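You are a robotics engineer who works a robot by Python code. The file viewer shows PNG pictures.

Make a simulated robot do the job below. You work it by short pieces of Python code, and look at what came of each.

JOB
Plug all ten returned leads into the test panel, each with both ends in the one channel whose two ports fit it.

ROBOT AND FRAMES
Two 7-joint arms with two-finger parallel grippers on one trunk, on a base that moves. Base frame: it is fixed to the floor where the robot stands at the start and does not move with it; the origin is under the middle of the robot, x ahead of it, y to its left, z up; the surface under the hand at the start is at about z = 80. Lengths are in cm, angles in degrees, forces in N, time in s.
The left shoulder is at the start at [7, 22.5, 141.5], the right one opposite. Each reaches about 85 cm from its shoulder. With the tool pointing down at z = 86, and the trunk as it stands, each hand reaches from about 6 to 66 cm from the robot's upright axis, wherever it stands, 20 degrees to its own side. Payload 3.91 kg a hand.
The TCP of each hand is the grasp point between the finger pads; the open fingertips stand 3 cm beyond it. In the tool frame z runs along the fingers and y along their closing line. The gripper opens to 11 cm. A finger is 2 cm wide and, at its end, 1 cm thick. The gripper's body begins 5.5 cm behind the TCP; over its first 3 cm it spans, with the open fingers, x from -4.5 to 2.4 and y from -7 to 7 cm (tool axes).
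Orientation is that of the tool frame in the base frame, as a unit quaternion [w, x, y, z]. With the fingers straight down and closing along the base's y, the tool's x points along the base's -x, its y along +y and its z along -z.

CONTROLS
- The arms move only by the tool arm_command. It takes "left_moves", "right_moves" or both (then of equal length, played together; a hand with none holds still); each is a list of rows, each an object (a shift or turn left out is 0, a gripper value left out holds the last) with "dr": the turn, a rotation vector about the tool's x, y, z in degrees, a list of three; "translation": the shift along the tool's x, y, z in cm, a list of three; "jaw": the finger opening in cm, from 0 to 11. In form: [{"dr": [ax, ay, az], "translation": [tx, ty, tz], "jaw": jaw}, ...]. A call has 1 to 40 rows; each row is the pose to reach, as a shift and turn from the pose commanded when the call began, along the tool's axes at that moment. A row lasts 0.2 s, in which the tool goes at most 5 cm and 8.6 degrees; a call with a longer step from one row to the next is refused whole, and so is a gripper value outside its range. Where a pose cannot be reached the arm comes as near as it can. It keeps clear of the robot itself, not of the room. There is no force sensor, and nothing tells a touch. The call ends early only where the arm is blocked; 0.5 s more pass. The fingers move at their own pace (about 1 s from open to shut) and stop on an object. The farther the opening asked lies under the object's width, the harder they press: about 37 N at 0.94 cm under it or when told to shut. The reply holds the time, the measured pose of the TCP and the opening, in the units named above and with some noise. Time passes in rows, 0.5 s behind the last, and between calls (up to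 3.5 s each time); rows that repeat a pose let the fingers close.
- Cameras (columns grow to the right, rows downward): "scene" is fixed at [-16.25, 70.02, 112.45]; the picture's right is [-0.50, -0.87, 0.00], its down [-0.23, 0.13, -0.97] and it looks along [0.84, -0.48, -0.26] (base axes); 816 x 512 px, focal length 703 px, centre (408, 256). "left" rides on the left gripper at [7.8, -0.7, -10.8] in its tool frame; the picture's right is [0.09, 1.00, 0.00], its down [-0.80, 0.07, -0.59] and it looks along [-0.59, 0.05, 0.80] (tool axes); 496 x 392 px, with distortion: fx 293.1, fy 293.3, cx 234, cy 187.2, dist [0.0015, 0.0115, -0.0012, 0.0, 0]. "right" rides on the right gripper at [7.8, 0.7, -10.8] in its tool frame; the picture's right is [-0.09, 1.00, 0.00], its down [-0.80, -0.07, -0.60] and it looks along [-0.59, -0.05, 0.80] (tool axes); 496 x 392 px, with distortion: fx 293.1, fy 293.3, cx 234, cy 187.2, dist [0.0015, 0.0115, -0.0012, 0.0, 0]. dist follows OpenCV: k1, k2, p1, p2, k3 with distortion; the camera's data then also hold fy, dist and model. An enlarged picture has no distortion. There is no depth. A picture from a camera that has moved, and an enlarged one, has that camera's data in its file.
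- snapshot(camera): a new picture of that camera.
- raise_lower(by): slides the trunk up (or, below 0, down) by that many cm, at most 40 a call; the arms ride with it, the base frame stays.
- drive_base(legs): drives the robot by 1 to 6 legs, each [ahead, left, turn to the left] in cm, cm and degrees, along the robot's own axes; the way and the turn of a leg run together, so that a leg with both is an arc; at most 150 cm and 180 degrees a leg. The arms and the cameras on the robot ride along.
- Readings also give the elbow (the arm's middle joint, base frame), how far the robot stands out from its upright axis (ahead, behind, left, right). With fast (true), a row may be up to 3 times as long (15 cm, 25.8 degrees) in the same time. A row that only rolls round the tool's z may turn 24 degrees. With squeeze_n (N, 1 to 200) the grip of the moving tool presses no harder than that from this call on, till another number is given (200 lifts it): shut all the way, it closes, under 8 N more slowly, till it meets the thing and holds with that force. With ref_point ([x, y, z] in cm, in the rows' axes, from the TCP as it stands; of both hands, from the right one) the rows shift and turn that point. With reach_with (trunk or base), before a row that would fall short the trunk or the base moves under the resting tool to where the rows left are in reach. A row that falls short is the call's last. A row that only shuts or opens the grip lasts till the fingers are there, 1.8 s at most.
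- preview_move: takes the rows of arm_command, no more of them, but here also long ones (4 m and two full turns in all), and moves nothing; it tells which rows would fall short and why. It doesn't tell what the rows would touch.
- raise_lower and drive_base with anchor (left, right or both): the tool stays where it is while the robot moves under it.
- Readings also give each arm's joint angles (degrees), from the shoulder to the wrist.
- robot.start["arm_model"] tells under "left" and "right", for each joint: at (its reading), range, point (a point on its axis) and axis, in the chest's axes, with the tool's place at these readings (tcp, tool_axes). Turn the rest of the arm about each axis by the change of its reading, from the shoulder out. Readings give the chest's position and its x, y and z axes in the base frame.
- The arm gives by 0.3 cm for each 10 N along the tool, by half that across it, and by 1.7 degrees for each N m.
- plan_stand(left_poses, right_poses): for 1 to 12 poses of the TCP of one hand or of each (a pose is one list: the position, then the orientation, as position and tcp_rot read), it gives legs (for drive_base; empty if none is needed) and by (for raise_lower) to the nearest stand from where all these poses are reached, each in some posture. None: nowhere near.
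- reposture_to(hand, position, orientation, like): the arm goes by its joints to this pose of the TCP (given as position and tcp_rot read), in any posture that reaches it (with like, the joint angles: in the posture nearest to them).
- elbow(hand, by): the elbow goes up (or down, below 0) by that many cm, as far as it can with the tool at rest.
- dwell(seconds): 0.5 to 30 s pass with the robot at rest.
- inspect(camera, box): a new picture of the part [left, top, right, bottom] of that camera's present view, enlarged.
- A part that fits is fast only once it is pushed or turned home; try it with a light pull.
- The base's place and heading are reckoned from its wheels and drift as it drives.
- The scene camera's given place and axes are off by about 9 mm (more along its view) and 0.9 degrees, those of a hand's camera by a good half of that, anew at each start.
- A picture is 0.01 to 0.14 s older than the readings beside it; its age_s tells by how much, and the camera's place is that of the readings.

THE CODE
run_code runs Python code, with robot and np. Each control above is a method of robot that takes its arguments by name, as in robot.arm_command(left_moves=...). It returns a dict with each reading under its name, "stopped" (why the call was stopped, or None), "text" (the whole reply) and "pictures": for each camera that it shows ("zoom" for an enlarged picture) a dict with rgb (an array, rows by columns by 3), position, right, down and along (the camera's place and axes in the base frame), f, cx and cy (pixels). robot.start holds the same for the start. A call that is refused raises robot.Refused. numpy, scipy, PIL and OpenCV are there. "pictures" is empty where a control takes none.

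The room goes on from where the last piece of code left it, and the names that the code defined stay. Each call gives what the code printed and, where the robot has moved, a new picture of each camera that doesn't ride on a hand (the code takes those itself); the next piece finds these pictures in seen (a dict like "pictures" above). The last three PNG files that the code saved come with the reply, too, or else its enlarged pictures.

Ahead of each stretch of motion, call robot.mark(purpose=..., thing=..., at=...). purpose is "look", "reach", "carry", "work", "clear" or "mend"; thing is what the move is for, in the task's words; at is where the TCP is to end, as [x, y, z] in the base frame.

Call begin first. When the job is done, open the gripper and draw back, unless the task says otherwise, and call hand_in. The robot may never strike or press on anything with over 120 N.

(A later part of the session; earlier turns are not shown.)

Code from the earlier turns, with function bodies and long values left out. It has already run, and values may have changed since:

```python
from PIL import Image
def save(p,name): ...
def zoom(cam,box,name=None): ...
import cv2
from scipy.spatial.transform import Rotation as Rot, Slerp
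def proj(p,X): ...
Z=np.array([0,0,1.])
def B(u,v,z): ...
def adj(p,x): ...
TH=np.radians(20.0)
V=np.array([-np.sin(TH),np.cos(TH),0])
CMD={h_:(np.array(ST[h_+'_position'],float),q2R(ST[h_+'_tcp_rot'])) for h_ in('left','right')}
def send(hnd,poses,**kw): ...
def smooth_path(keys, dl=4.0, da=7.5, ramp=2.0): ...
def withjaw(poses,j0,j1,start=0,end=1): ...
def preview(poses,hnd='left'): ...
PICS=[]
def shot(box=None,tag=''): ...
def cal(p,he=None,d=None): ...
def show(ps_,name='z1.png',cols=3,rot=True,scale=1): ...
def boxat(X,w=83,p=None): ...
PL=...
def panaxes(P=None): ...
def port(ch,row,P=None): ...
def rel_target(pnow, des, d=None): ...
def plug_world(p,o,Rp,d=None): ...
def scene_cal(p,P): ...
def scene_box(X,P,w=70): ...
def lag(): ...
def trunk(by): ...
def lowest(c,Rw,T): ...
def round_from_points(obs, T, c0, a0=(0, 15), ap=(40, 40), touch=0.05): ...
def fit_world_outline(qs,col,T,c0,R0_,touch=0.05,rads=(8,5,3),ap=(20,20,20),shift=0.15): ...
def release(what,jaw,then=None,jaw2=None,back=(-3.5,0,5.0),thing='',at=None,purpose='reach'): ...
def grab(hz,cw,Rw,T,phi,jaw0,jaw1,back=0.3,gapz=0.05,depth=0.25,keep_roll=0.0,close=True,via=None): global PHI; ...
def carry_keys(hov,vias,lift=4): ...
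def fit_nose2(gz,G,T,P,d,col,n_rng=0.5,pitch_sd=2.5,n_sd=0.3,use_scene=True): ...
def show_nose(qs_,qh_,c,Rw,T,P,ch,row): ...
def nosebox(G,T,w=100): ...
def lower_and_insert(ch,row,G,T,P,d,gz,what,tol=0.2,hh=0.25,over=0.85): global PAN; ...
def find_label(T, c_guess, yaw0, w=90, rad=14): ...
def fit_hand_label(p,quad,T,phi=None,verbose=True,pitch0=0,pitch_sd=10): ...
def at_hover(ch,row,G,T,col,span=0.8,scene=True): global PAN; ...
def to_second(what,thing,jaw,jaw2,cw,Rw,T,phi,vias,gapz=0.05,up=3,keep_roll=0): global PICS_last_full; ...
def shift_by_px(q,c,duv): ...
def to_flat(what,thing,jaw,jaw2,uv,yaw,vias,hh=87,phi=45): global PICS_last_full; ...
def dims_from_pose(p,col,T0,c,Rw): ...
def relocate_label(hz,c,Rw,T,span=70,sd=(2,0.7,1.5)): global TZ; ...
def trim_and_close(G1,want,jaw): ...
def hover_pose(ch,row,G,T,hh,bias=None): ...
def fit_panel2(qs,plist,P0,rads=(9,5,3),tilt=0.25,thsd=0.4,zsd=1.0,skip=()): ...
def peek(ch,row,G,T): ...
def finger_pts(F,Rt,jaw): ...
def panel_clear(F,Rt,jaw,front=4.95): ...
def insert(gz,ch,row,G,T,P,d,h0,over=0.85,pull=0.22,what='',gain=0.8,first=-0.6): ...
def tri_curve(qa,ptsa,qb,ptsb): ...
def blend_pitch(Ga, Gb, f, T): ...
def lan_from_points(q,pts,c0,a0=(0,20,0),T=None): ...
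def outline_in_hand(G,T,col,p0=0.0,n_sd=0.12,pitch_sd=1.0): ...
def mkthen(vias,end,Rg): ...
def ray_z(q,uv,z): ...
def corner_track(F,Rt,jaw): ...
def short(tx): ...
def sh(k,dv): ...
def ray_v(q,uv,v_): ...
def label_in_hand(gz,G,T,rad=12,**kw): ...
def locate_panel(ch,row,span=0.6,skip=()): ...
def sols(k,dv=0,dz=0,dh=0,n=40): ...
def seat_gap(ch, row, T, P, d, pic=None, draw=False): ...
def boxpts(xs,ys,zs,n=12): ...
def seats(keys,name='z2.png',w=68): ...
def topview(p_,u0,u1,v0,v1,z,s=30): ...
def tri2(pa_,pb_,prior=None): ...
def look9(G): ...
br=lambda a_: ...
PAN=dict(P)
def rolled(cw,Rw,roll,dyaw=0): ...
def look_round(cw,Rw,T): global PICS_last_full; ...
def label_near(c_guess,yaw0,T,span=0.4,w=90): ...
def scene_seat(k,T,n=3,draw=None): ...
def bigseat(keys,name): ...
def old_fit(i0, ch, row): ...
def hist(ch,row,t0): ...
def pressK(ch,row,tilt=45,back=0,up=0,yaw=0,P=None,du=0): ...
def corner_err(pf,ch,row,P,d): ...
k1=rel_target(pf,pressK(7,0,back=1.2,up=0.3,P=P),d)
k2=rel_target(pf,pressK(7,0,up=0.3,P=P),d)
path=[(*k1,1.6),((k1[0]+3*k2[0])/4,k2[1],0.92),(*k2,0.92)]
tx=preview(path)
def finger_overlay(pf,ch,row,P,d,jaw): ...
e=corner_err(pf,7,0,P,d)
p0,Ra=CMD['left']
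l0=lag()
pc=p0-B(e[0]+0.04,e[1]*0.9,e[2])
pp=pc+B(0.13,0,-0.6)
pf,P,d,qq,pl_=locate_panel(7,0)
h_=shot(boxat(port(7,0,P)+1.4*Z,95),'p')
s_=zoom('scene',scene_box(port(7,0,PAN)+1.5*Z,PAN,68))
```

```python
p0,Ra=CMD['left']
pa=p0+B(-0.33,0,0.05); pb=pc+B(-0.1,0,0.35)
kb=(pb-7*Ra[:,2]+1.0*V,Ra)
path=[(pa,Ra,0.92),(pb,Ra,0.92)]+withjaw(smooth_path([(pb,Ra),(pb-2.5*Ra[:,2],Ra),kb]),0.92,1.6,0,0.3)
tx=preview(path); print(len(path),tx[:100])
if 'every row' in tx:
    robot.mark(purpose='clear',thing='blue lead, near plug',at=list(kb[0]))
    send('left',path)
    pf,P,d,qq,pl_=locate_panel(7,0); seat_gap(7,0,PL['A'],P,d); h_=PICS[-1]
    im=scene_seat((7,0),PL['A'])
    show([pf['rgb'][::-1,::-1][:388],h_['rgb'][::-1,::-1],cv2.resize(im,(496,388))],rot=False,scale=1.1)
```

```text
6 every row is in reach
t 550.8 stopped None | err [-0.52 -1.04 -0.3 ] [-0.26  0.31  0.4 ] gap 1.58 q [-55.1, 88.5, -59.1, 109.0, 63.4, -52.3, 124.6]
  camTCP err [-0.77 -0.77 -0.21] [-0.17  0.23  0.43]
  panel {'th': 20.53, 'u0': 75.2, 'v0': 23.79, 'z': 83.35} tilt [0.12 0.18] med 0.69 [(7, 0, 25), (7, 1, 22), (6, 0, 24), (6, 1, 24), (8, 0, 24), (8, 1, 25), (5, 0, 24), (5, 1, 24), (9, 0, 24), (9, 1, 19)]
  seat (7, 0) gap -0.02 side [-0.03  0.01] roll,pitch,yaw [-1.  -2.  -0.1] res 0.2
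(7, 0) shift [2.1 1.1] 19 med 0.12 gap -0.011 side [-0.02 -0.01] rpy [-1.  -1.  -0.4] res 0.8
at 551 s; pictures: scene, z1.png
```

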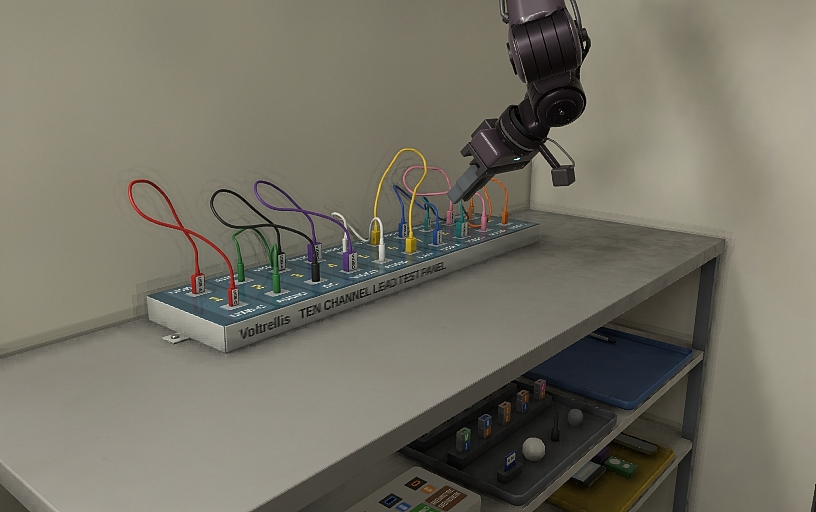

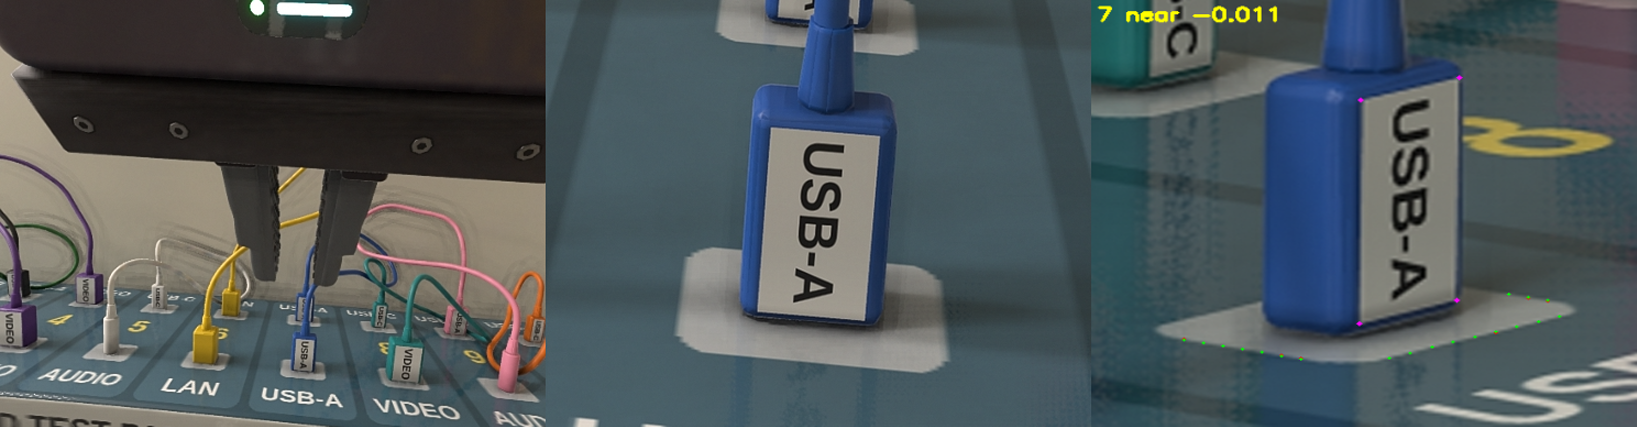

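```python
pfA=pf; PA=P; dA=d
k3h=rel_target(pf,pressK(3,1,back=14.5,up=0.3,P=P),d)
km=(k3h[0]+B(-1.5,-5,-0.5),k3h[1])
path=withjaw(smooth_path([CMD['left'],km,k3h]),1.6,1.6)
tx=preview(path); print(len(path),tx[:100])
if 'every row' in tx:
    robot.mark(purpose='mend',thing='black lead, far plug (stands 1.1 mm proud)',at=list(k3h[0]))
    send('left',path)
    pf,P,d,qq,pl_=locate_panel(3,1,span=1.0)
    print(corner_err(pf,3,1,P,d))
    for k,t_ in(((3,1),'A'),((4,0),'V'),((4,1),'V'),((5,1),'C')):
        try: seat_gap(*k,PL[t_],P,d)
        except Exception as e: print(k,e)
    hw=shot([110,0,400,227],'cab'); sw=zoom('scene',[190,165,400,297])
    show([hw],'z1.png',scale=2.4); show([pf],'z2.png',scale=2); save(sw,'z3.png')
```

```text
9 every row is in reach
t 553.1 stopped None | err [-0.64 -0.74 -0.19] [-0.31  0.14  0.28] gap 1.58 q [-54.3, 73.4, -95.1, 68.7, 76.8, -41.2, 155.2]
  camTCP err [-1.11 -0.39 -0.29] [-0.28  0.21  0.08]
  panel {'th': 20.57, 'u0': 74.84, 'v0': 23.5, 'z': 83.14} tilt [-0.03  0.08] med 0.44 [(3, 1, 23), (2, 1, 25), (4, 1, 24), (1, 1, 24), (5, 1, 24)]
[-10.07   0.67  10.7 ]
  seat (3, 1) gap 0.105 side [-0.03  0.  ] roll,pitch,yaw [0.8 0.5 0.4] res 0.4
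  seat (4, 0) gap 0.285 side [ 0.25 -0.07] roll,pitch,yaw [1.6 2.  2.5] res 2.5
  seat (4, 1) gap 0.044 side [-0.01  0.02] roll,pitch,yaw [ 0.2 -1.2  0. ] res 0.4
  seat (5, 1) gap -0.07 side [0.07 0.06] roll,pitch,yaw [-6.2 -7.1 -3.7] res 0.5
at 553 s; pictures: scene, z1.png, z2.png, z3.png
```

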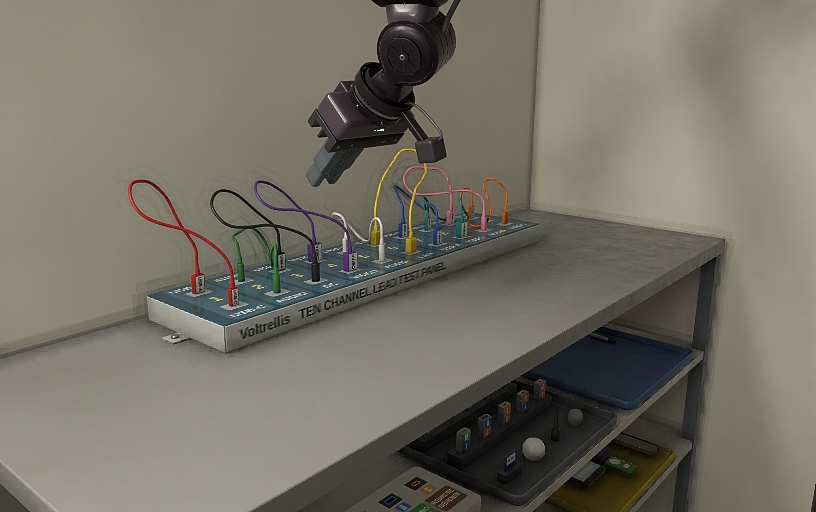

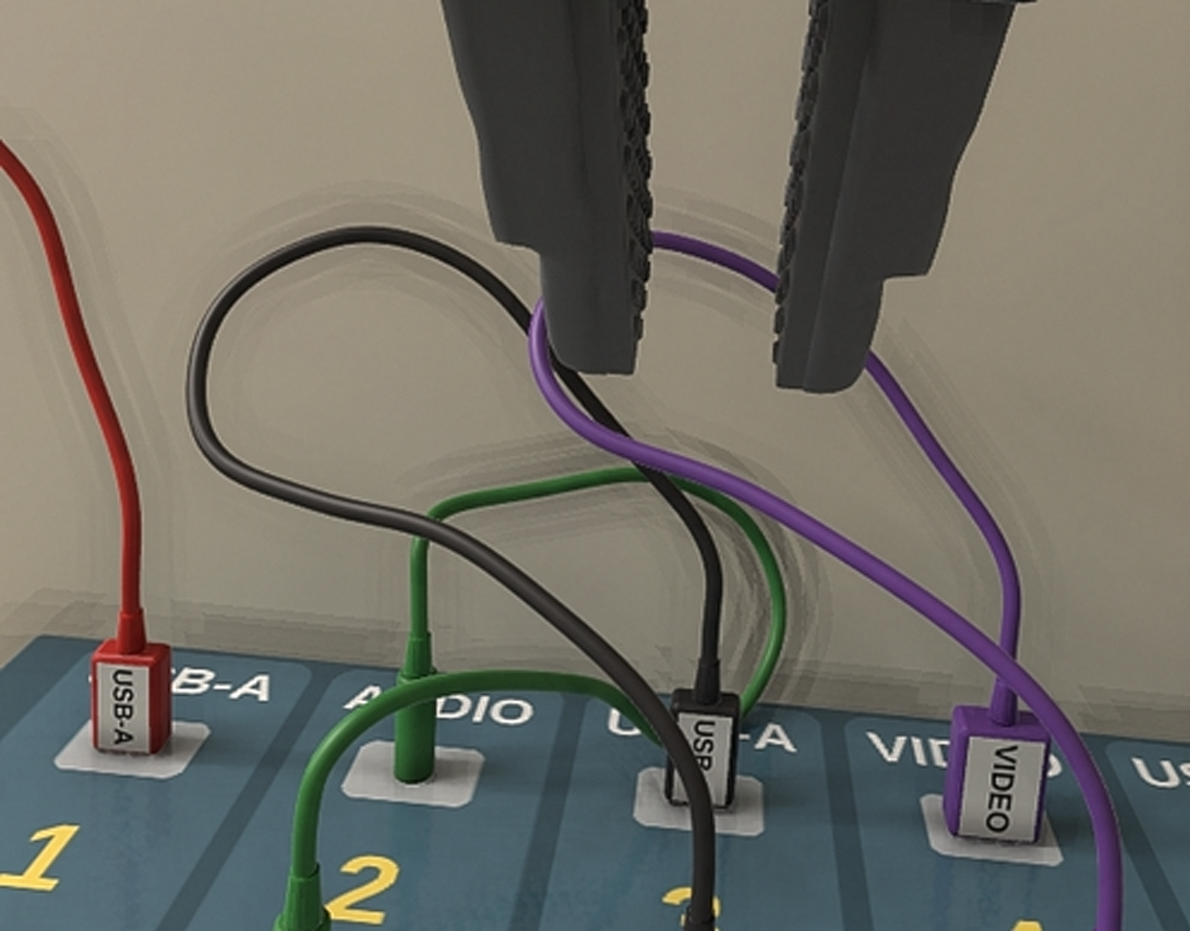

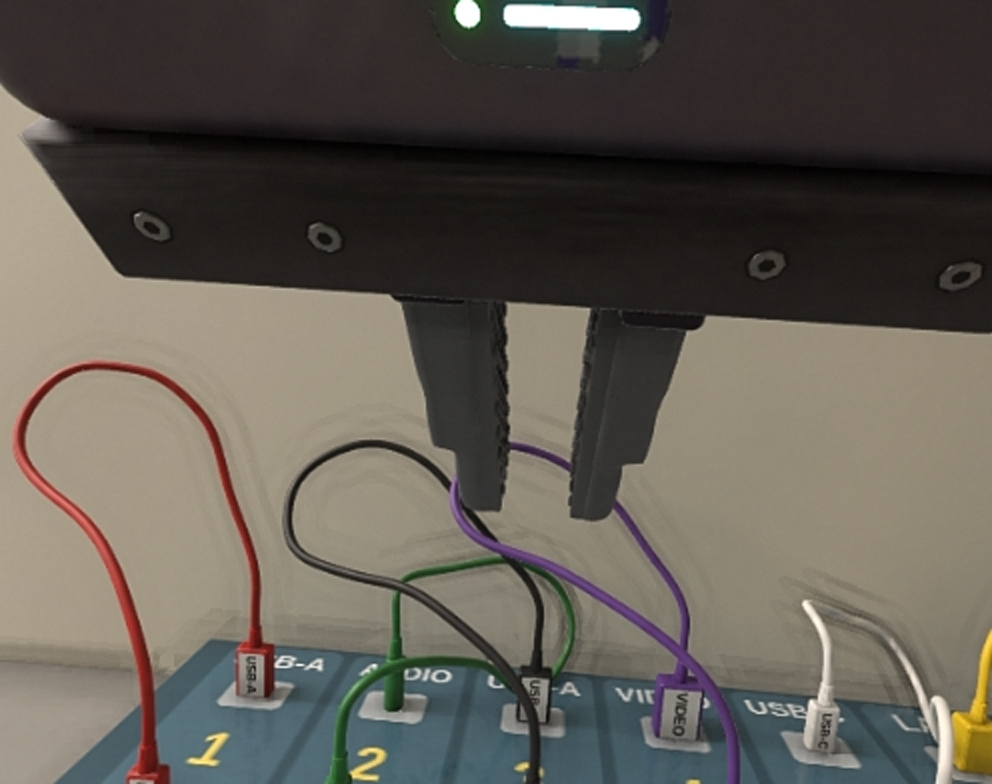

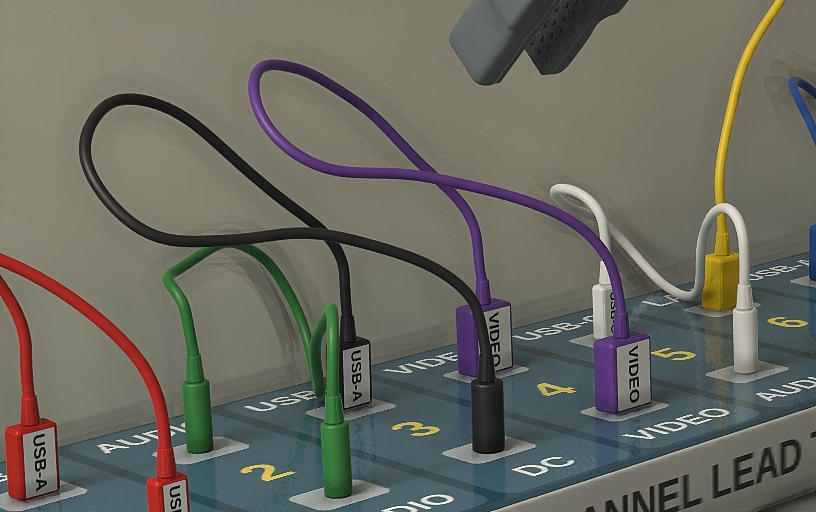

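```python
qa=adj(cal(hw),d); qb=scene_cal(sw,P)
def hp(L_): return [(495-((x+0.5)/2.4-0.5),387-((y+0.5)/2.4-0.5)) for x,y in L_]
Uu,Vv=panaxes(P); o3=port(3,1,P)
def relp(Xb): X=B(*Xb)-o3; return np.array([X@Uu,X@Vv,X[2]])
CAB={}
for nm,ha,sb in [('purple near',[(1108,900),(1100,800),(1060,720),(1000,660),(900,585),(800,525),(700,475),(620,445),(560,400),(538,345)],[(622,335),(620,310),(610,262),(580,225),(520,198),(440,178),(380,173),(330,168),(290,148),(262,115),(253,85)]),
 ('purple far',[(660,240),(770,280),(875,365),(950,480),(1005,570),(1008,680)],[(253,85),(270,65),(310,75),(360,105),(410,150),(455,197),(477,235),(483,280),(484,300)]),
 ('black near',[(702,910),(700,800),(665,715),(600,645),(520,575),(440,530),(350,508),(260,485),(210,445),(195,380)],[(486,375),(485,350),(480,310),(450,277),(400,253),(330,235),(270,234),(200,240),(150,235),(110,205),(87,160),(95,120)]),
 ('black far',[(280,258),(370,233),(450,255),(520,315),(600,410),(680,500),(712,570),(710,660)],[(87,160),(95,120),(130,98),(180,115),(240,165),(310,220),(343,265),(347,315),(348,335)]),
 ('green near',[(303,870),(310,790),(340,735),(400,697),(480,680),(580,685),(630,710),(665,745)],[(334,415),(333,395),(333,340),(331,308),(320,325),(315,360),(318,393)]),
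 ('green far',[(745,712),(775,650),(775,580),(740,515),(660,475),(560,488),(460,503),(422,535),(418,630)],[(318,393),(312,360),(298,305),(270,260),(240,245),(200,255),(168,277),(183,305),(193,355)])]:
    r_=tri_curve(qa,hp(ha),qb,sb); CAB[nm]=np.array([relp(x[0]) for x in r_]); print(nm); 
    for x,c_ in zip(r_,CAB[nm]): print('  ',c_.round(1),x[1],x[2])
```

```text
purple near
   [-7.  -6.4  4.1] 0.01 26
   [-6.6 -6.3  5.5] 0.02 43
   [-6.2 -5.6  6.6] 0.02 59
   [-5.6 -4.7  7.2] 0.02 69
   [-5. -3.  8.] 0.02 84
   [-4.3 -1.3  8.7] 0.01 97
   [-3.4  0.6  9.1] 0.0 116
   [-3.1  2.1  9.4] 0.0 132
   [-2.5  3.4  9.9] 0.01 151
   [-1.7  4.  10.8] 0.01 169
purple far
   [ 1.1  1.8 12.4] 0.01 25
   [ 1.9 -0.7 11.5] 0.01 52
   [ 1.8 -3.2  9.8] 0.01 82
   [ 0.8 -4.9  7.6] 0.01 112
   [ 0.6 -6.3  5.8] 0.0 138
   [ 0.1 -6.5  3.5] 0.01 174
black near
   [-7.2  0.   3.4] 0.01 16
   [-6.9  0.2  5.1] 0.01 40
   [-6.3  0.8  6.1] 0.01 56
   [-5.7  2.   6.9] 0.01 71
   [-4.7  3.6  7.5] 0.02 86
   [-4.1  5.2  7.9] 0.0 101
   [-4.1  6.9  8.1] 0.0 113
   [-3.7  8.7  8.2] 0.01 127
   [-2.9 10.   8.6] 0.01 146
   [-2.  10.7  9.5] 0.01 164
black far
   [-2.5  8.9 12.3] 0.0 66
   [ 0.4  8.  12.2] 0.03 50
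   [ 3.5  7.  11.1] 0.0 32
   [ 1.1  4.8 10.5] 0.02 84
   [0.7 2.9 8.6] 0.02 107
   [0.4 1.  6.8] 0.01 126
   [0.1 0.1 5.5] 0.02 146
   [-0.1  0.   3.4] 0.01 175
green near
   [-7.2  6.5  3.4] 0.0 34
   [-6.6  6.6  4.3] 0.0 168
   [-6.3  6.2  5.2] 0.0 139
   [-5.8  5.4  5.7] 0.0 104
   [-4.5  4.3  5.2] 0.0 102
   [-1.8  2.7  3.7] 0.0 140
   [-0.3  1.7  2.2] 0.0 166
   [0.7 0.9 0.8] 0.01 195
green far
   [ 3.2 -1.1  0.2] 0.01 8
   [ 4.4 -1.8  1.2] 0.02 31
   [ 4.9 -1.6  2.8] 0.02 52
   [10.7 -0.8  1.9] 0.0 173
   [6.  1.6 5. ] 0.0 124
   [3.6 4.  5.5] 0.0 134
   [1.7 6.1 5.7] 0.0 148
   [-2.9  5.8  7.1] 0.01 85
   [-4.1  5.5  5.9] 0.01 55
at 553 s; pictures: none, as the robot has not moved
```

```python
from scipy.interpolate import interp1d
def dense(c): return interp1d(np.arange(len(c)),c,axis=0,kind='quadratic')(np.linspace(0,len(c)-1,120))
CD={k:dense(CAB[k]) for k in('purple near','purple far','black near')}; CD['black far']=dense(CAB['black far'][3:]); CD['green near']=dense(CAB['green near'])
def boxd(X,lo,hi):
    c=(np.array(lo)+hi)/2; h=(np.array(hi)-lo)/2; q=np.abs(X-c)-h
    return np.linalg.norm(np.maximum(q,0),axis=1)+np.minimum(q.max(1),0)
def clear_(corner,tilt,jaw,yaw=0):
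    s_,c_=np.sin(np.radians(tilt)),np.cos(np.radians(tilt)); Rm=Rot.from_euler('z',yaw,degrees=True).as_matrix()@np.array([[-c_,0,-s_],[0,1,0],[s_,0,-c_]]).T
    F=np.array(corner)-Rm[:,0]; out={}
    for k,c in CD.items():
        X=(c-F)@Rm; X[:,1]=np.abs(X[:,1]); j=jaw/2
        dd=np.min([boxd(X,[-1,j,-2.2],[1,j+1,0]),boxd(X,[-1,j,-7.3],[1,j+1.6,-2.2]),boxd(X,[-1.3,j,-8.5],[1.3,j+2.2,-7.3]),boxd(X,[-4.5,-7,-11.5],[2.4,7,-8.5])],axis=0)
        out[k]=round(dd.min()-0.2,2)
    return out
for tilt in(45,48,50,52,55):
    a_=np.array([np.sin(np.radians(tilt)),0,-np.cos(np.radians(tilt))])
    print(tilt,'final',clear_([0,0,2.45],tilt,0.9))
    for up in(-0.6,-0.3,0,0.3):
        r_=[clear_(np.array([0,0,2.45+up])-b_*a_,tilt,0.9) for b_ in np.arange(2.6,12,0.3)]
        print('    up',up,{k:min(x[k] for x in r_) for k in r_[0]})
```

```text
45 final {'purple near': np.float64(-0.4), 'purple far': np.float64(3.07), 'black near': np.float64(0.07), 'black far': np.float64(0.15), 'green near': np.float64(0.24)}
    up -0.6 {'purple near': np.float64(-0.57), 'purple far': np.float64(3.94), 'black near': np.float64(0.18), 'black far': np.float64(0.39), 'green near': np.float64(0.91)}
    up -0.3 {'purple near': np.float64(-0.71), 'purple far': np.float64(3.87), 'black near': np.float64(0.35), 'black far': np.float64(0.39), 'green near': np.float64(1.02)}
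    up 0 {'purple near': np.float64(-0.85), 'purple far': np.float64(3.81), 'black near': np.float64(0.52), 'black far': np.float64(0.39), 'green near': np.float64(1.17)}
    up 0.3 {'purple near': np.float64(-0.98), 'purple far': np.float64(3.76), 'black near': np.float64(0.69), 'black far': np.float64(0.42), 'green near': np.float64(1.34)}
48 final {'purple near': np.float64(-0.34), 'purple far': np.float64(3.56), 'black near': np.float64(-0.04), 'black far': np.float64(0.17), 'green near': np.float64(0.24)}
    up -0.6 {'purple near': np.float64(-0.31), 'purple far': np.float64(4.15), 'black near': np.float64(-0.14), 'black far': np.float64(0.53), 'green near': np.float64(0.92)}
    up -0.3 {'purple near': np.float64(-0.45), 'purple far': np.float64(4.07), 'black near': np.float64(0.04), 'black far': np.float64(0.53), 'green near': np.float64(1.01)}
    up 0 {'purple near': np.float64(-0.61), 'purple far': np.float64(4.01), 'black near': np.float64(0.22), 'black far': np.float64(0.55), 'green near': np.float64(1.13)}
    up 0.3 {'purple near': np.float64(-0.76), 'purple far': np.float64(3.9), 'black near': np.float64(0.4), 'black far': np.float64(0.58), 'green near': np.float64(1.29)}
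50 final {'purple near': np.float64(-0.3), 'purple far': np.float64(3.62), 'black near': np.float64(-0.08), 'black far': np.float64(0.19), 'green near': np.float64(0.24)}
    up -0.6 {'purple near': np.float64(-0.15), 'purple far': np.float64(4.28), 'black near': np.float64(-0.27), 'black far': np.float64(0.62), 'green near': np.float64(0.92)}
    up -0.3 {'purple near': np.float64(-0.31), 'purple far': np.float64(4.21), 'black near': np.float64(-0.16), 'black far': np.float64(0.63), 'green near': np.float64(1.0)}
    up 0 {'purple near': np.float64(-0.44), 'purple far': np.float64(4.09), 'black near': np.float64(0.02), 'black far': np.float64(0.65), 'green near': np.float64(1.11)}
    up 0.3 {'purple near': np.float64(-0.58), 'purple far': np.float64(3.95), 'black near': np.float64(0.2), 'black far': np.float64(0.68), 'green near': np.float64(1.25)}
52 final {'purple near': np.float64(-0.25), 'purple far': np.float64(3.68), 'black near': np.float64(-0.17), 'black far': np.float64(0.2), 'green near': np.float64(0.24)}
    up -0.6 {'purple near': np.float64(0.09), 'purple far': np.float64(4.42), 'black near': np.float64(-0.44), 'black far': np.float64(0.72), 'green near': np.float64(0.92)}
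    up -0.3 {'purple near': np.float64(-0.12), 'purple far': np.float64(4.29), 'black near': np.float64(-0.29), 'black far': np.float64(0.73), 'green near': np.float64(1.0)}
    up 0 {'purple near': np.float64(-0.29), 'purple far': np.float64(4.15), 'black near': np.float64(-0.17), 'black far': np.float64(0.75), 'green near': np.float64(1.09)}
    up 0.3 {'purple near': np.float64(-0.44), 'purple far': np.float64(4.01), 'black near': np.float64(0.01), 'black far': np.float64(0.79), 'green near': np.float64(1.23)}
55 final {'purple near': np.float64(-0.16), 'purple far': np.float64(3.76), 'black near': np.float64(-0.3), 'black far': np.float64(0.21), 'green near': np.float64(0.24)}
    up -0.6 {'purple near': np.float64(0.45), 'purple far': np.float64(4.53), 'black near': np.float64(-0.68), 'black far': np.float64(0.87), 'green near': np.float64(0.93)}
    up -0.3 {'purple near': np.float64(0.23), 'purple far': np.float64(4.38), 'black near': np.float64(-0.52), 'black far': np.float64(0.88), 'green near': np.float64(1.01)}
    up 0 {'purple near': np.float64(0.02), 'purple far': np.float64(4.24), 'black near': np.float64(-0.38), 'black far': np.float64(0.91), 'green near': np.float64(1.08)}
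    up 0.3 {'purple near': np.float64(-0.18), 'purple far': np.float64(4.1), 'black near': np.float64(-0.26), 'black far': np.float64(0.94), 'green near': np.float64(1.19)}
at 553 s; pictures: none, as the robot has not moved
```

```python
def pressP(ch,row,tilt,back,up,P,du=0,dv=0):
    yaw=P['th']-np.degrees(TH); k=pressK(ch,row,tilt,back,up,yaw,P,du); return (k[0]+dv*V,k[1])
TL=52
keys=[CMD['left']]+[rel_target(pf,pressP(3,1,TL,b_,u_,P),d) for b_,u_ in((10.5,-0.45),(6.2,-0.45),(2.7,0.2))]
path=withjaw(smooth_path(keys,dl=2.6,da=5),1.6,0.92,0,0.3)
rest=[(*rel_target(pf,pressP(3,1,TL,0,u_,P),d),0.92) for u_ in(0.4,-0.6)]
tx=preview(path+rest); print(len(path),tx[:300])
if 'every row' in tx:
    robot.mark(purpose='mend',thing='black lead, far plug',at=list(keys[-1][0]))
    send('left',path)
    pf,P,d,qq,pl_=locate_panel(3,1,span=1.0); print(corner_err(pf,3,1,P,d))
    sw2=zoom('scene',[210,165,400,284])
    show([pf],'z2.png',scale=2); save(sw2,'z3.png')
```

```text
7 every row is in reach
t 555.5 stopped None | err [-0.32 -0.82 -0.41] [-0.43  0.27  0.23] gap 0.85 q [-44.9, 61.2, -85.3, 42.8, 53.7, -35.6, 166.4]
  camTCP err [-0.69 -0.74 -0.4 ] [-0.48  0.14  0.27]
  panel {'th': 20.47, 'u0': 75.06, 'v0': 23.48, 'z': 83.32} tilt [0.2  0.04] med 0.18 [(3, 1, 14), (2, 1, 25), (4, 1, 17), (1, 1, 17), (5, 1, 9)]
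[-1.89 -0.15  1.63]
at 556 s; pictures: scene, z2.png, z3.png
```

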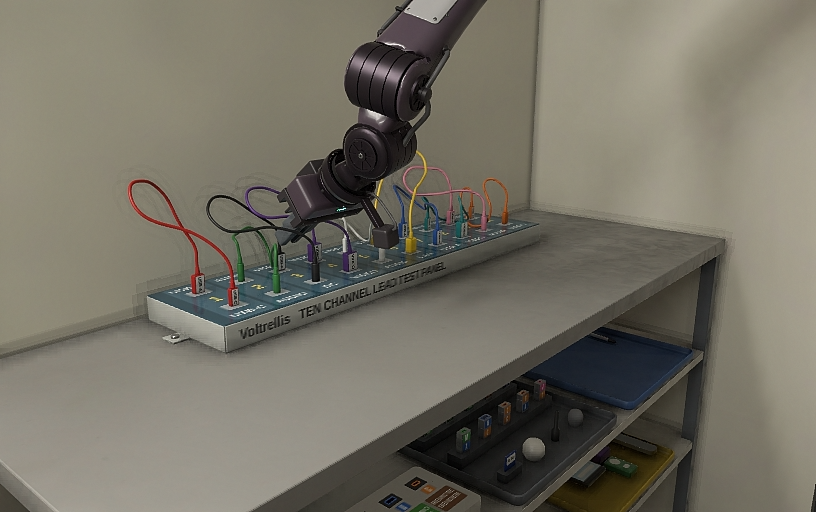

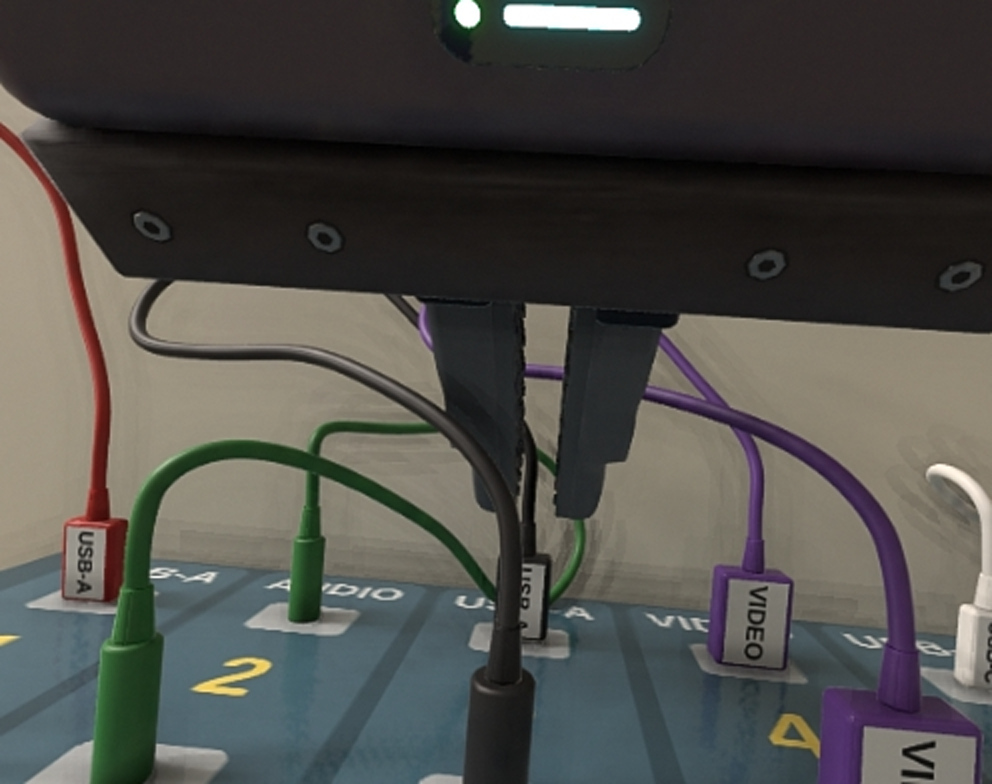

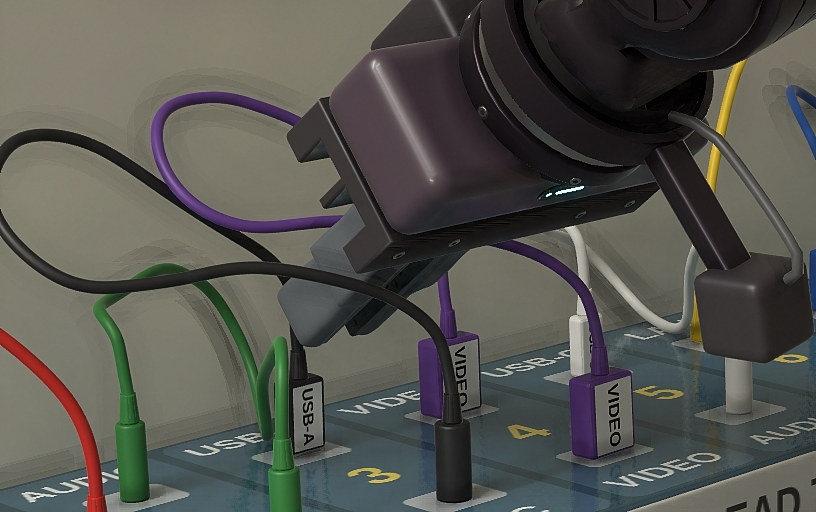

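```python
e=corner_err(pf,3,1,P,d); p0,Ra=CMD['left']
p2=p0-B(e[0]+0.15,e[1],e[2]-0.45); p1=p0+B(0.45*(-e[0]-0.15),-e[1],0.45*(0.45-e[2]))
path=[(p1,Ra),(p1*0.25+p2*0.75,Ra),(p2,Ra)]
tx=preview(path); print(tx[:100])
if 'every row' in tx:
    robot.mark(purpose='mend',thing='black lead, far plug',at=list(p2))
    send('left',path)
    pf,P,d,qq,pl_=locate_panel(3,1,span=1.0); print(corner_err(pf,3,1,P,d))
    h_=shot(boxat(port(3,1,P)+1.9*Z,90),'p'); show([h_],'z2.png',scale=1.8)
    finger_overlay(pf,3,1,P,d,0.9)
```

```text
every row is in reach
t 556.5 stopped None | err [-0.41 -1.01 -0.39] [-0.48  0.26  0.33] gap 0.85 q [-43.0, 57.9, -84.3, 35.0, 50.0, -31.6, 169.4]
  camTCP err [-0.84 -0.73 -0.41] [-0.41  0.19  0.31]
  panel {'th': 20.65, 'u0': 75.0, 'v0': 23.4, 'z': 83.27} tilt [-0.02  0.09] med 0.34 [(3, 1, 19), (2, 1, 25), (4, 1, 16), (1, 1, 13)]
[-0.2  -0.19  0.48]
at 557 s; pictures: scene, z2.png, z1.png
```

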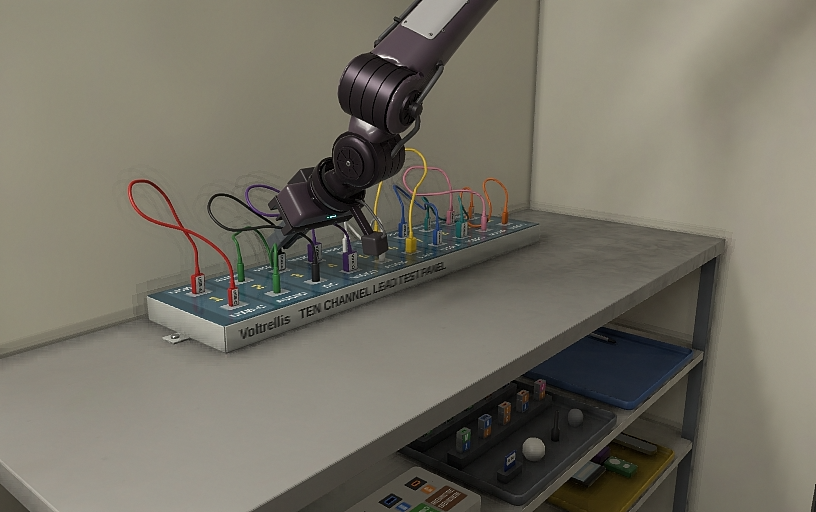

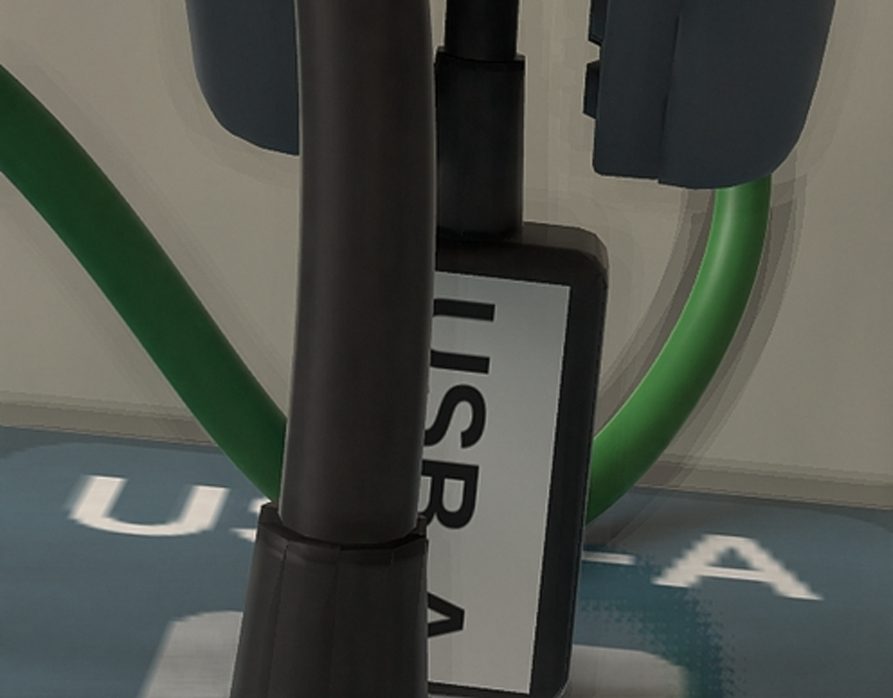

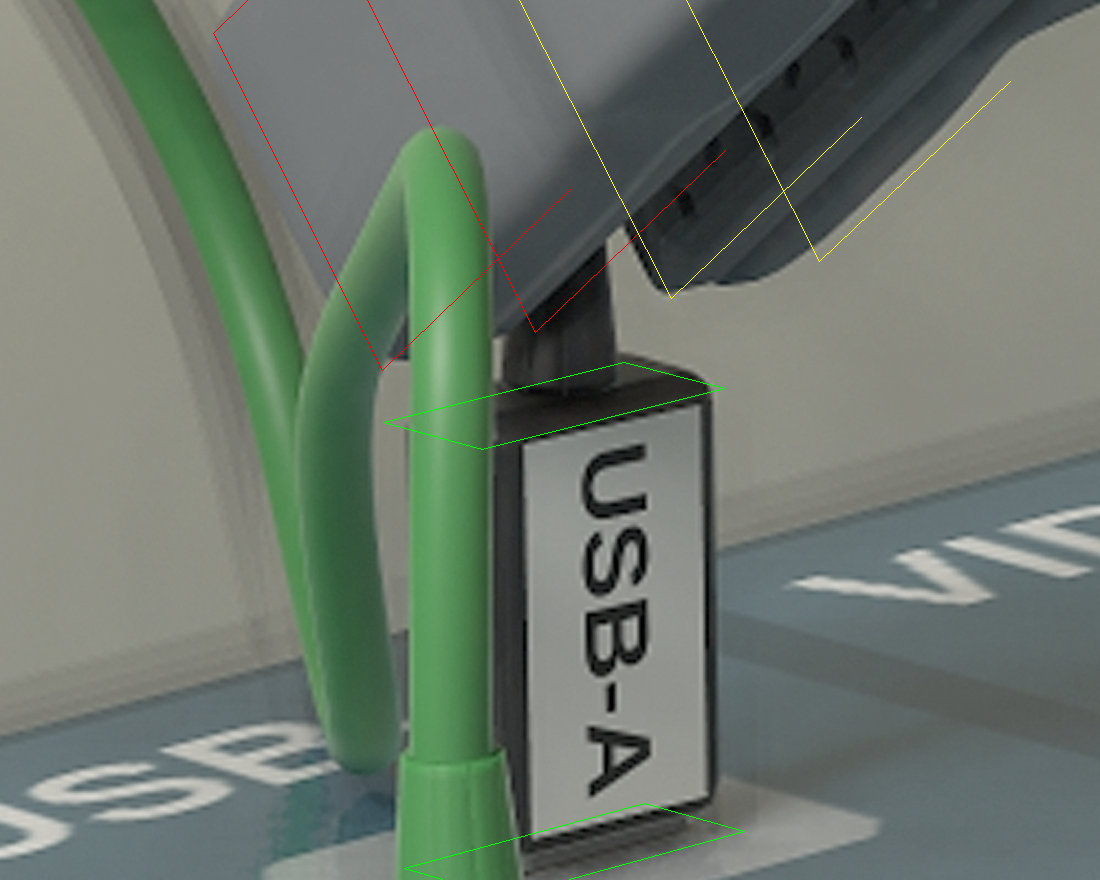

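```python
e=corner_err(pf,3,1,P,d); p0,Ra=CMD['left']; l0=lag()
pc=p0-B(e[0]+0.1,e[1],e[2]); pp=pc+B(-0.15,0,-0.62)
path=[(pc+0.4*Z,Ra),(pc+0.15*Z,Ra),((pc+pp)/2,Ra),(pp,Ra),(pp,Ra)]
tx=preview(path); print(tx[:100])
if 'every row' in tx:
    robot.mark(purpose='work',thing='black lead, far plug: press home',at=list(pc))
    send('left',path); print('lag change',lag()-l0)
    pf,P,d,qq,pl_=locate_panel(3,1,span=1.0); print(corner_err(pf,3,1,P,d))
    h_=shot(boxat(port(3,1,P)+1.5*Z,95),'p'); show([h_],'z2.png',scale=1.8)
    scene_seat((3,1),PL['A']); finger_overlay(pf,3,1,P,d,0.9)
```

```text
every row is in reach
t 557.6 stopped None | err [-0.43 -0.75  0.32] [ 0.03 -0.28  0.27] gap 0.85 q [-45.7, 53.7, -74.0, 29.6, 49.9, -25.0, 164.6]
lag change [0.1  0.14 0.67]
  camTCP err [-0.7  -0.69  0.23] [-0.12 -0.34  0.09]
  panel {'th': 20.38, 'u0': 75.0, 'v0': 23.79, 'z': 83.26} tilt [ 0.13 -0.04] med 0.4 [(3, 1, 18), (2, 1, 25), (2, 0, 7), (4, 1, 16), (1, 1, 15)]
[-0.12  0.04  0.07]
(3, 1) shift [3.3 0.8] 17 med 0.15 gap -0.002 side [-0.04 -0.01] rpy [-0.3  0.8 -0.3] res 0.8
at 558 s; pictures: scene, z2.png, z1.png
```

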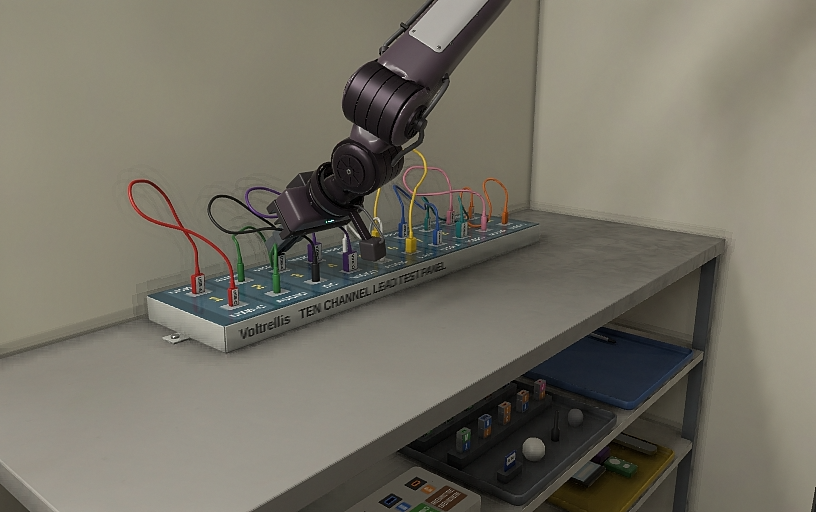

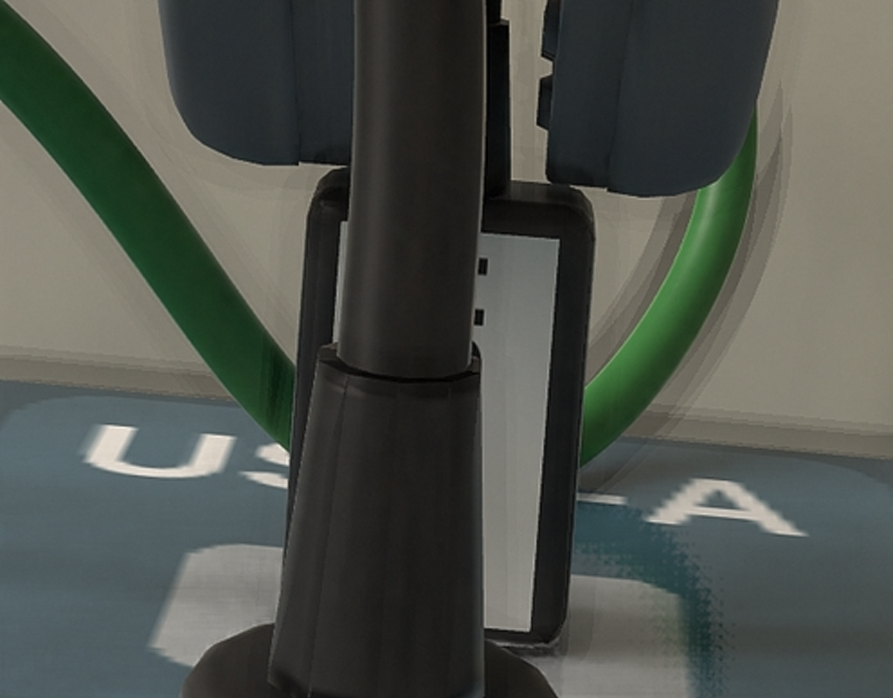

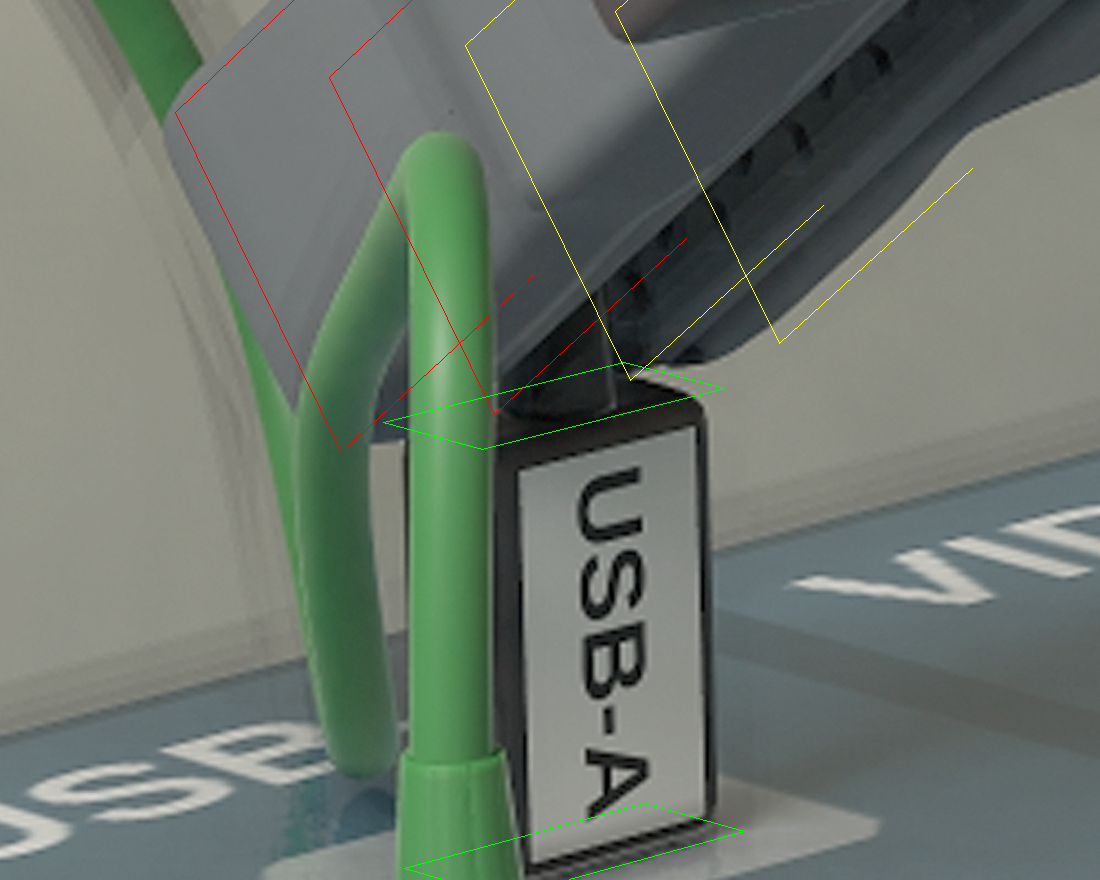

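```python
ims=[]
for k in[(4,1),(2,1),(1,1),(2,0),(4,0),(3,0)]:
    uv,dd=proj(cal(pf),port(*k,P)); print(k,uv.round(0),dd.round(1))
    if 5<uv[0][0]<491 and -10<uv[0][1]<390: ims.append(shot(boxat(port(*k,P)+0.6*Z,83),'s'))
show(ims,'z1.png',cols=3,scale=1.1)
seat_gap(4,1,PL['V'],P,d); seat_gap(1,1,PL['A'],P,d)
for k in[(4,0),(8,0)]: scene_seat(k,PL['V'])
print(PL['V'])
# the same plugs in old pictures, under the press and later
for k in[(4,0),(4,1),(8,0)]:
    print(k,[(i,PICS[i]['t'],PICS[i]['tag']) for i in hist(*k,170)][:40])
```

```text
(4, 1) [[104.  75.]] [14.9]
(2, 1) [[352.  99.]] [15.6]
(1, 1) [[470. 109.]] [15.9]
(2, 0) [[471.  16.]] [8.4]
(4, 0) [[ -7. -40.]] [7.7]
(3, 0) [[243.  -8.]] [8.]
  seat (4, 1) gap 0.113 side [0.   0.14] roll,pitch,yaw [ 0.2 -0.8 -0.1] res 0.7
  seat (1, 1) gap 0.075 side [-0.04  0.16] roll,pitch,yaw [-0.7  1.   0.2] res 1.1
(4, 0) shift [3.7 0.2] 19 med 0.16 gap 0.039 side [-0.05 -0.03] rpy [ 0.3 -1.1  1.1] res 0.6
(8, 0) shift [2.1 1. ] 19 med 0.17 gap 0.018 side [-0.03 -0.03] rpy [ 1.1 -0.3 -0. ] res 0.7
{'lL': 2.308, 'lW': 1.608, 'L': 2.58, 'W': 2.0, 'H': 1.1, 'l': 0.92, 'w': 1.385, 'h': 0.45, 'cw': 0.055}
(4, 0) [(251, 170.9, 'chk'), (260, 172.2, 'chk'), (273, 174.6, 'chk'), (288, 185.3, 'chk'), (289, 185.3, 'chk'), (298, 185.3, 'g'), (300, 186.0, 'chk'), (312, 187.9, ''), (314, 188.5, ''), (316, 188.5, 'chk'), (317, 188.5, 'chk'), (335, 199.4, 'chk'), (343, 199.4, 'chk'), (351, 208.7, 'chk'), (361, 210.0, 'chk'), (369, 210.0, 'chk'), (378, 218.6, 'chk'), (388, 223.5, 'chk'), (398, 224.8, 'chk'), (412, 248.7, 'chk'), (423, 249.5, 'chk'), (437, 251.5, 'chk'), (449, 252.2, 'chk'), (547, 280.0, 'chk'), (558, 280.8, 'chk'), (572, 282.8, 'chk'), (584, 283.5, 'chk')]
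(4, 1) [(250, 170.9, 'chk'), (257, 170.9, 'g'), (259, 172.2, 'chk'), (268, 174.0, ''), (270, 174.6, ''), (272, 174.6, 'chk'), (289, 185.3, 'chk'), (297, 185.3, 'g'), (298, 185.3, 'g'), (301, 186.0, 'chk'), (312, 187.9, ''), (314, 188.5, ''), (317, 188.5, 'chk'), (334, 199.4, 'chk'), (342, 199.4, 'chk'), (350, 208.7, 'chk'), (360, 210.0, 'chk'), (368, 210.0, 'chk'), (377, 218.6, 'chk'), (387, 223.5, 'chk'), (397, 224.8, 'chk'), (413, 248.7, 'chk'), (424, 249.5, 'chk'), (438, 251.5, 'chk'), (450, 252.2, 'chk'), (476, 265.8, 'chk'), (488, 265.8, 'chk'), (496, 267.4, 'chk'), (504, 267.4, 'chk'), (512, 268.3, 'chk'), (524, 270.4, 'chk'), (534, 271.1, 'chk'), (548, 280.0, 'chk'), (559, 280.8, 'chk'), (573, 282.8, 'chk'), (585, 283.5, 'chk'), (1242, 553.1, 'chk'), (1247, 553.1, 's'), (1253, 555.5, 'chk'), (1259, 556.5, 'chk')]
(8, 0) [(656, 330.2, 'chk'), (673, 338.6, 'chk'), (685, 339.3, 'chk'), (695, 339.3, 'chk'), (710, 341.0, 'chk'), (722, 341.9, 'chk'), (735, 369.8, 'chk'), (749, 370.5, 'chk'), (759, 371.3, 'chk'), (769, 371.9, 'chk'), (779, 372.7, 'chk'), (792, 384.3, 'chk'), (802, 384.3, 'g'), (804, 385.0, 'chk'), (816, 386.8, ''), (818, 386.8, 'chk'), (819, 386.8, 'chk'), (828, 387.4, ''), (830, 387.4, 'chk'), (831, 387.4, 'chk'), (840, 387.4, 'chk'), (841, 387.4, 'chk'), (862, 391.4, 'chk'), (875, 392.5, 'chk'), (888, 393.4, 'chk'), (894, 393.4, 's'), (914, 409.6, 'chk'), (923, 409.6, 'chk'), (935, 419.9, 'chk'), (944, 419.9, 'chk'), (955, 426.1, 'chk'), (964, 426.1, 'chk'), (974, 431.1, 'chk'), (984, 437.7, 'chk'), (994, 443.2, 'chk'), (1007, 503.5, 'chk'), (1017, 504.3, 'chk'), (1030, 506.2, 'chk'), (1041, 506.9, 'chk'), (1110, 537.7, 'chk')]
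at 558 s; pictures: z1.png
```

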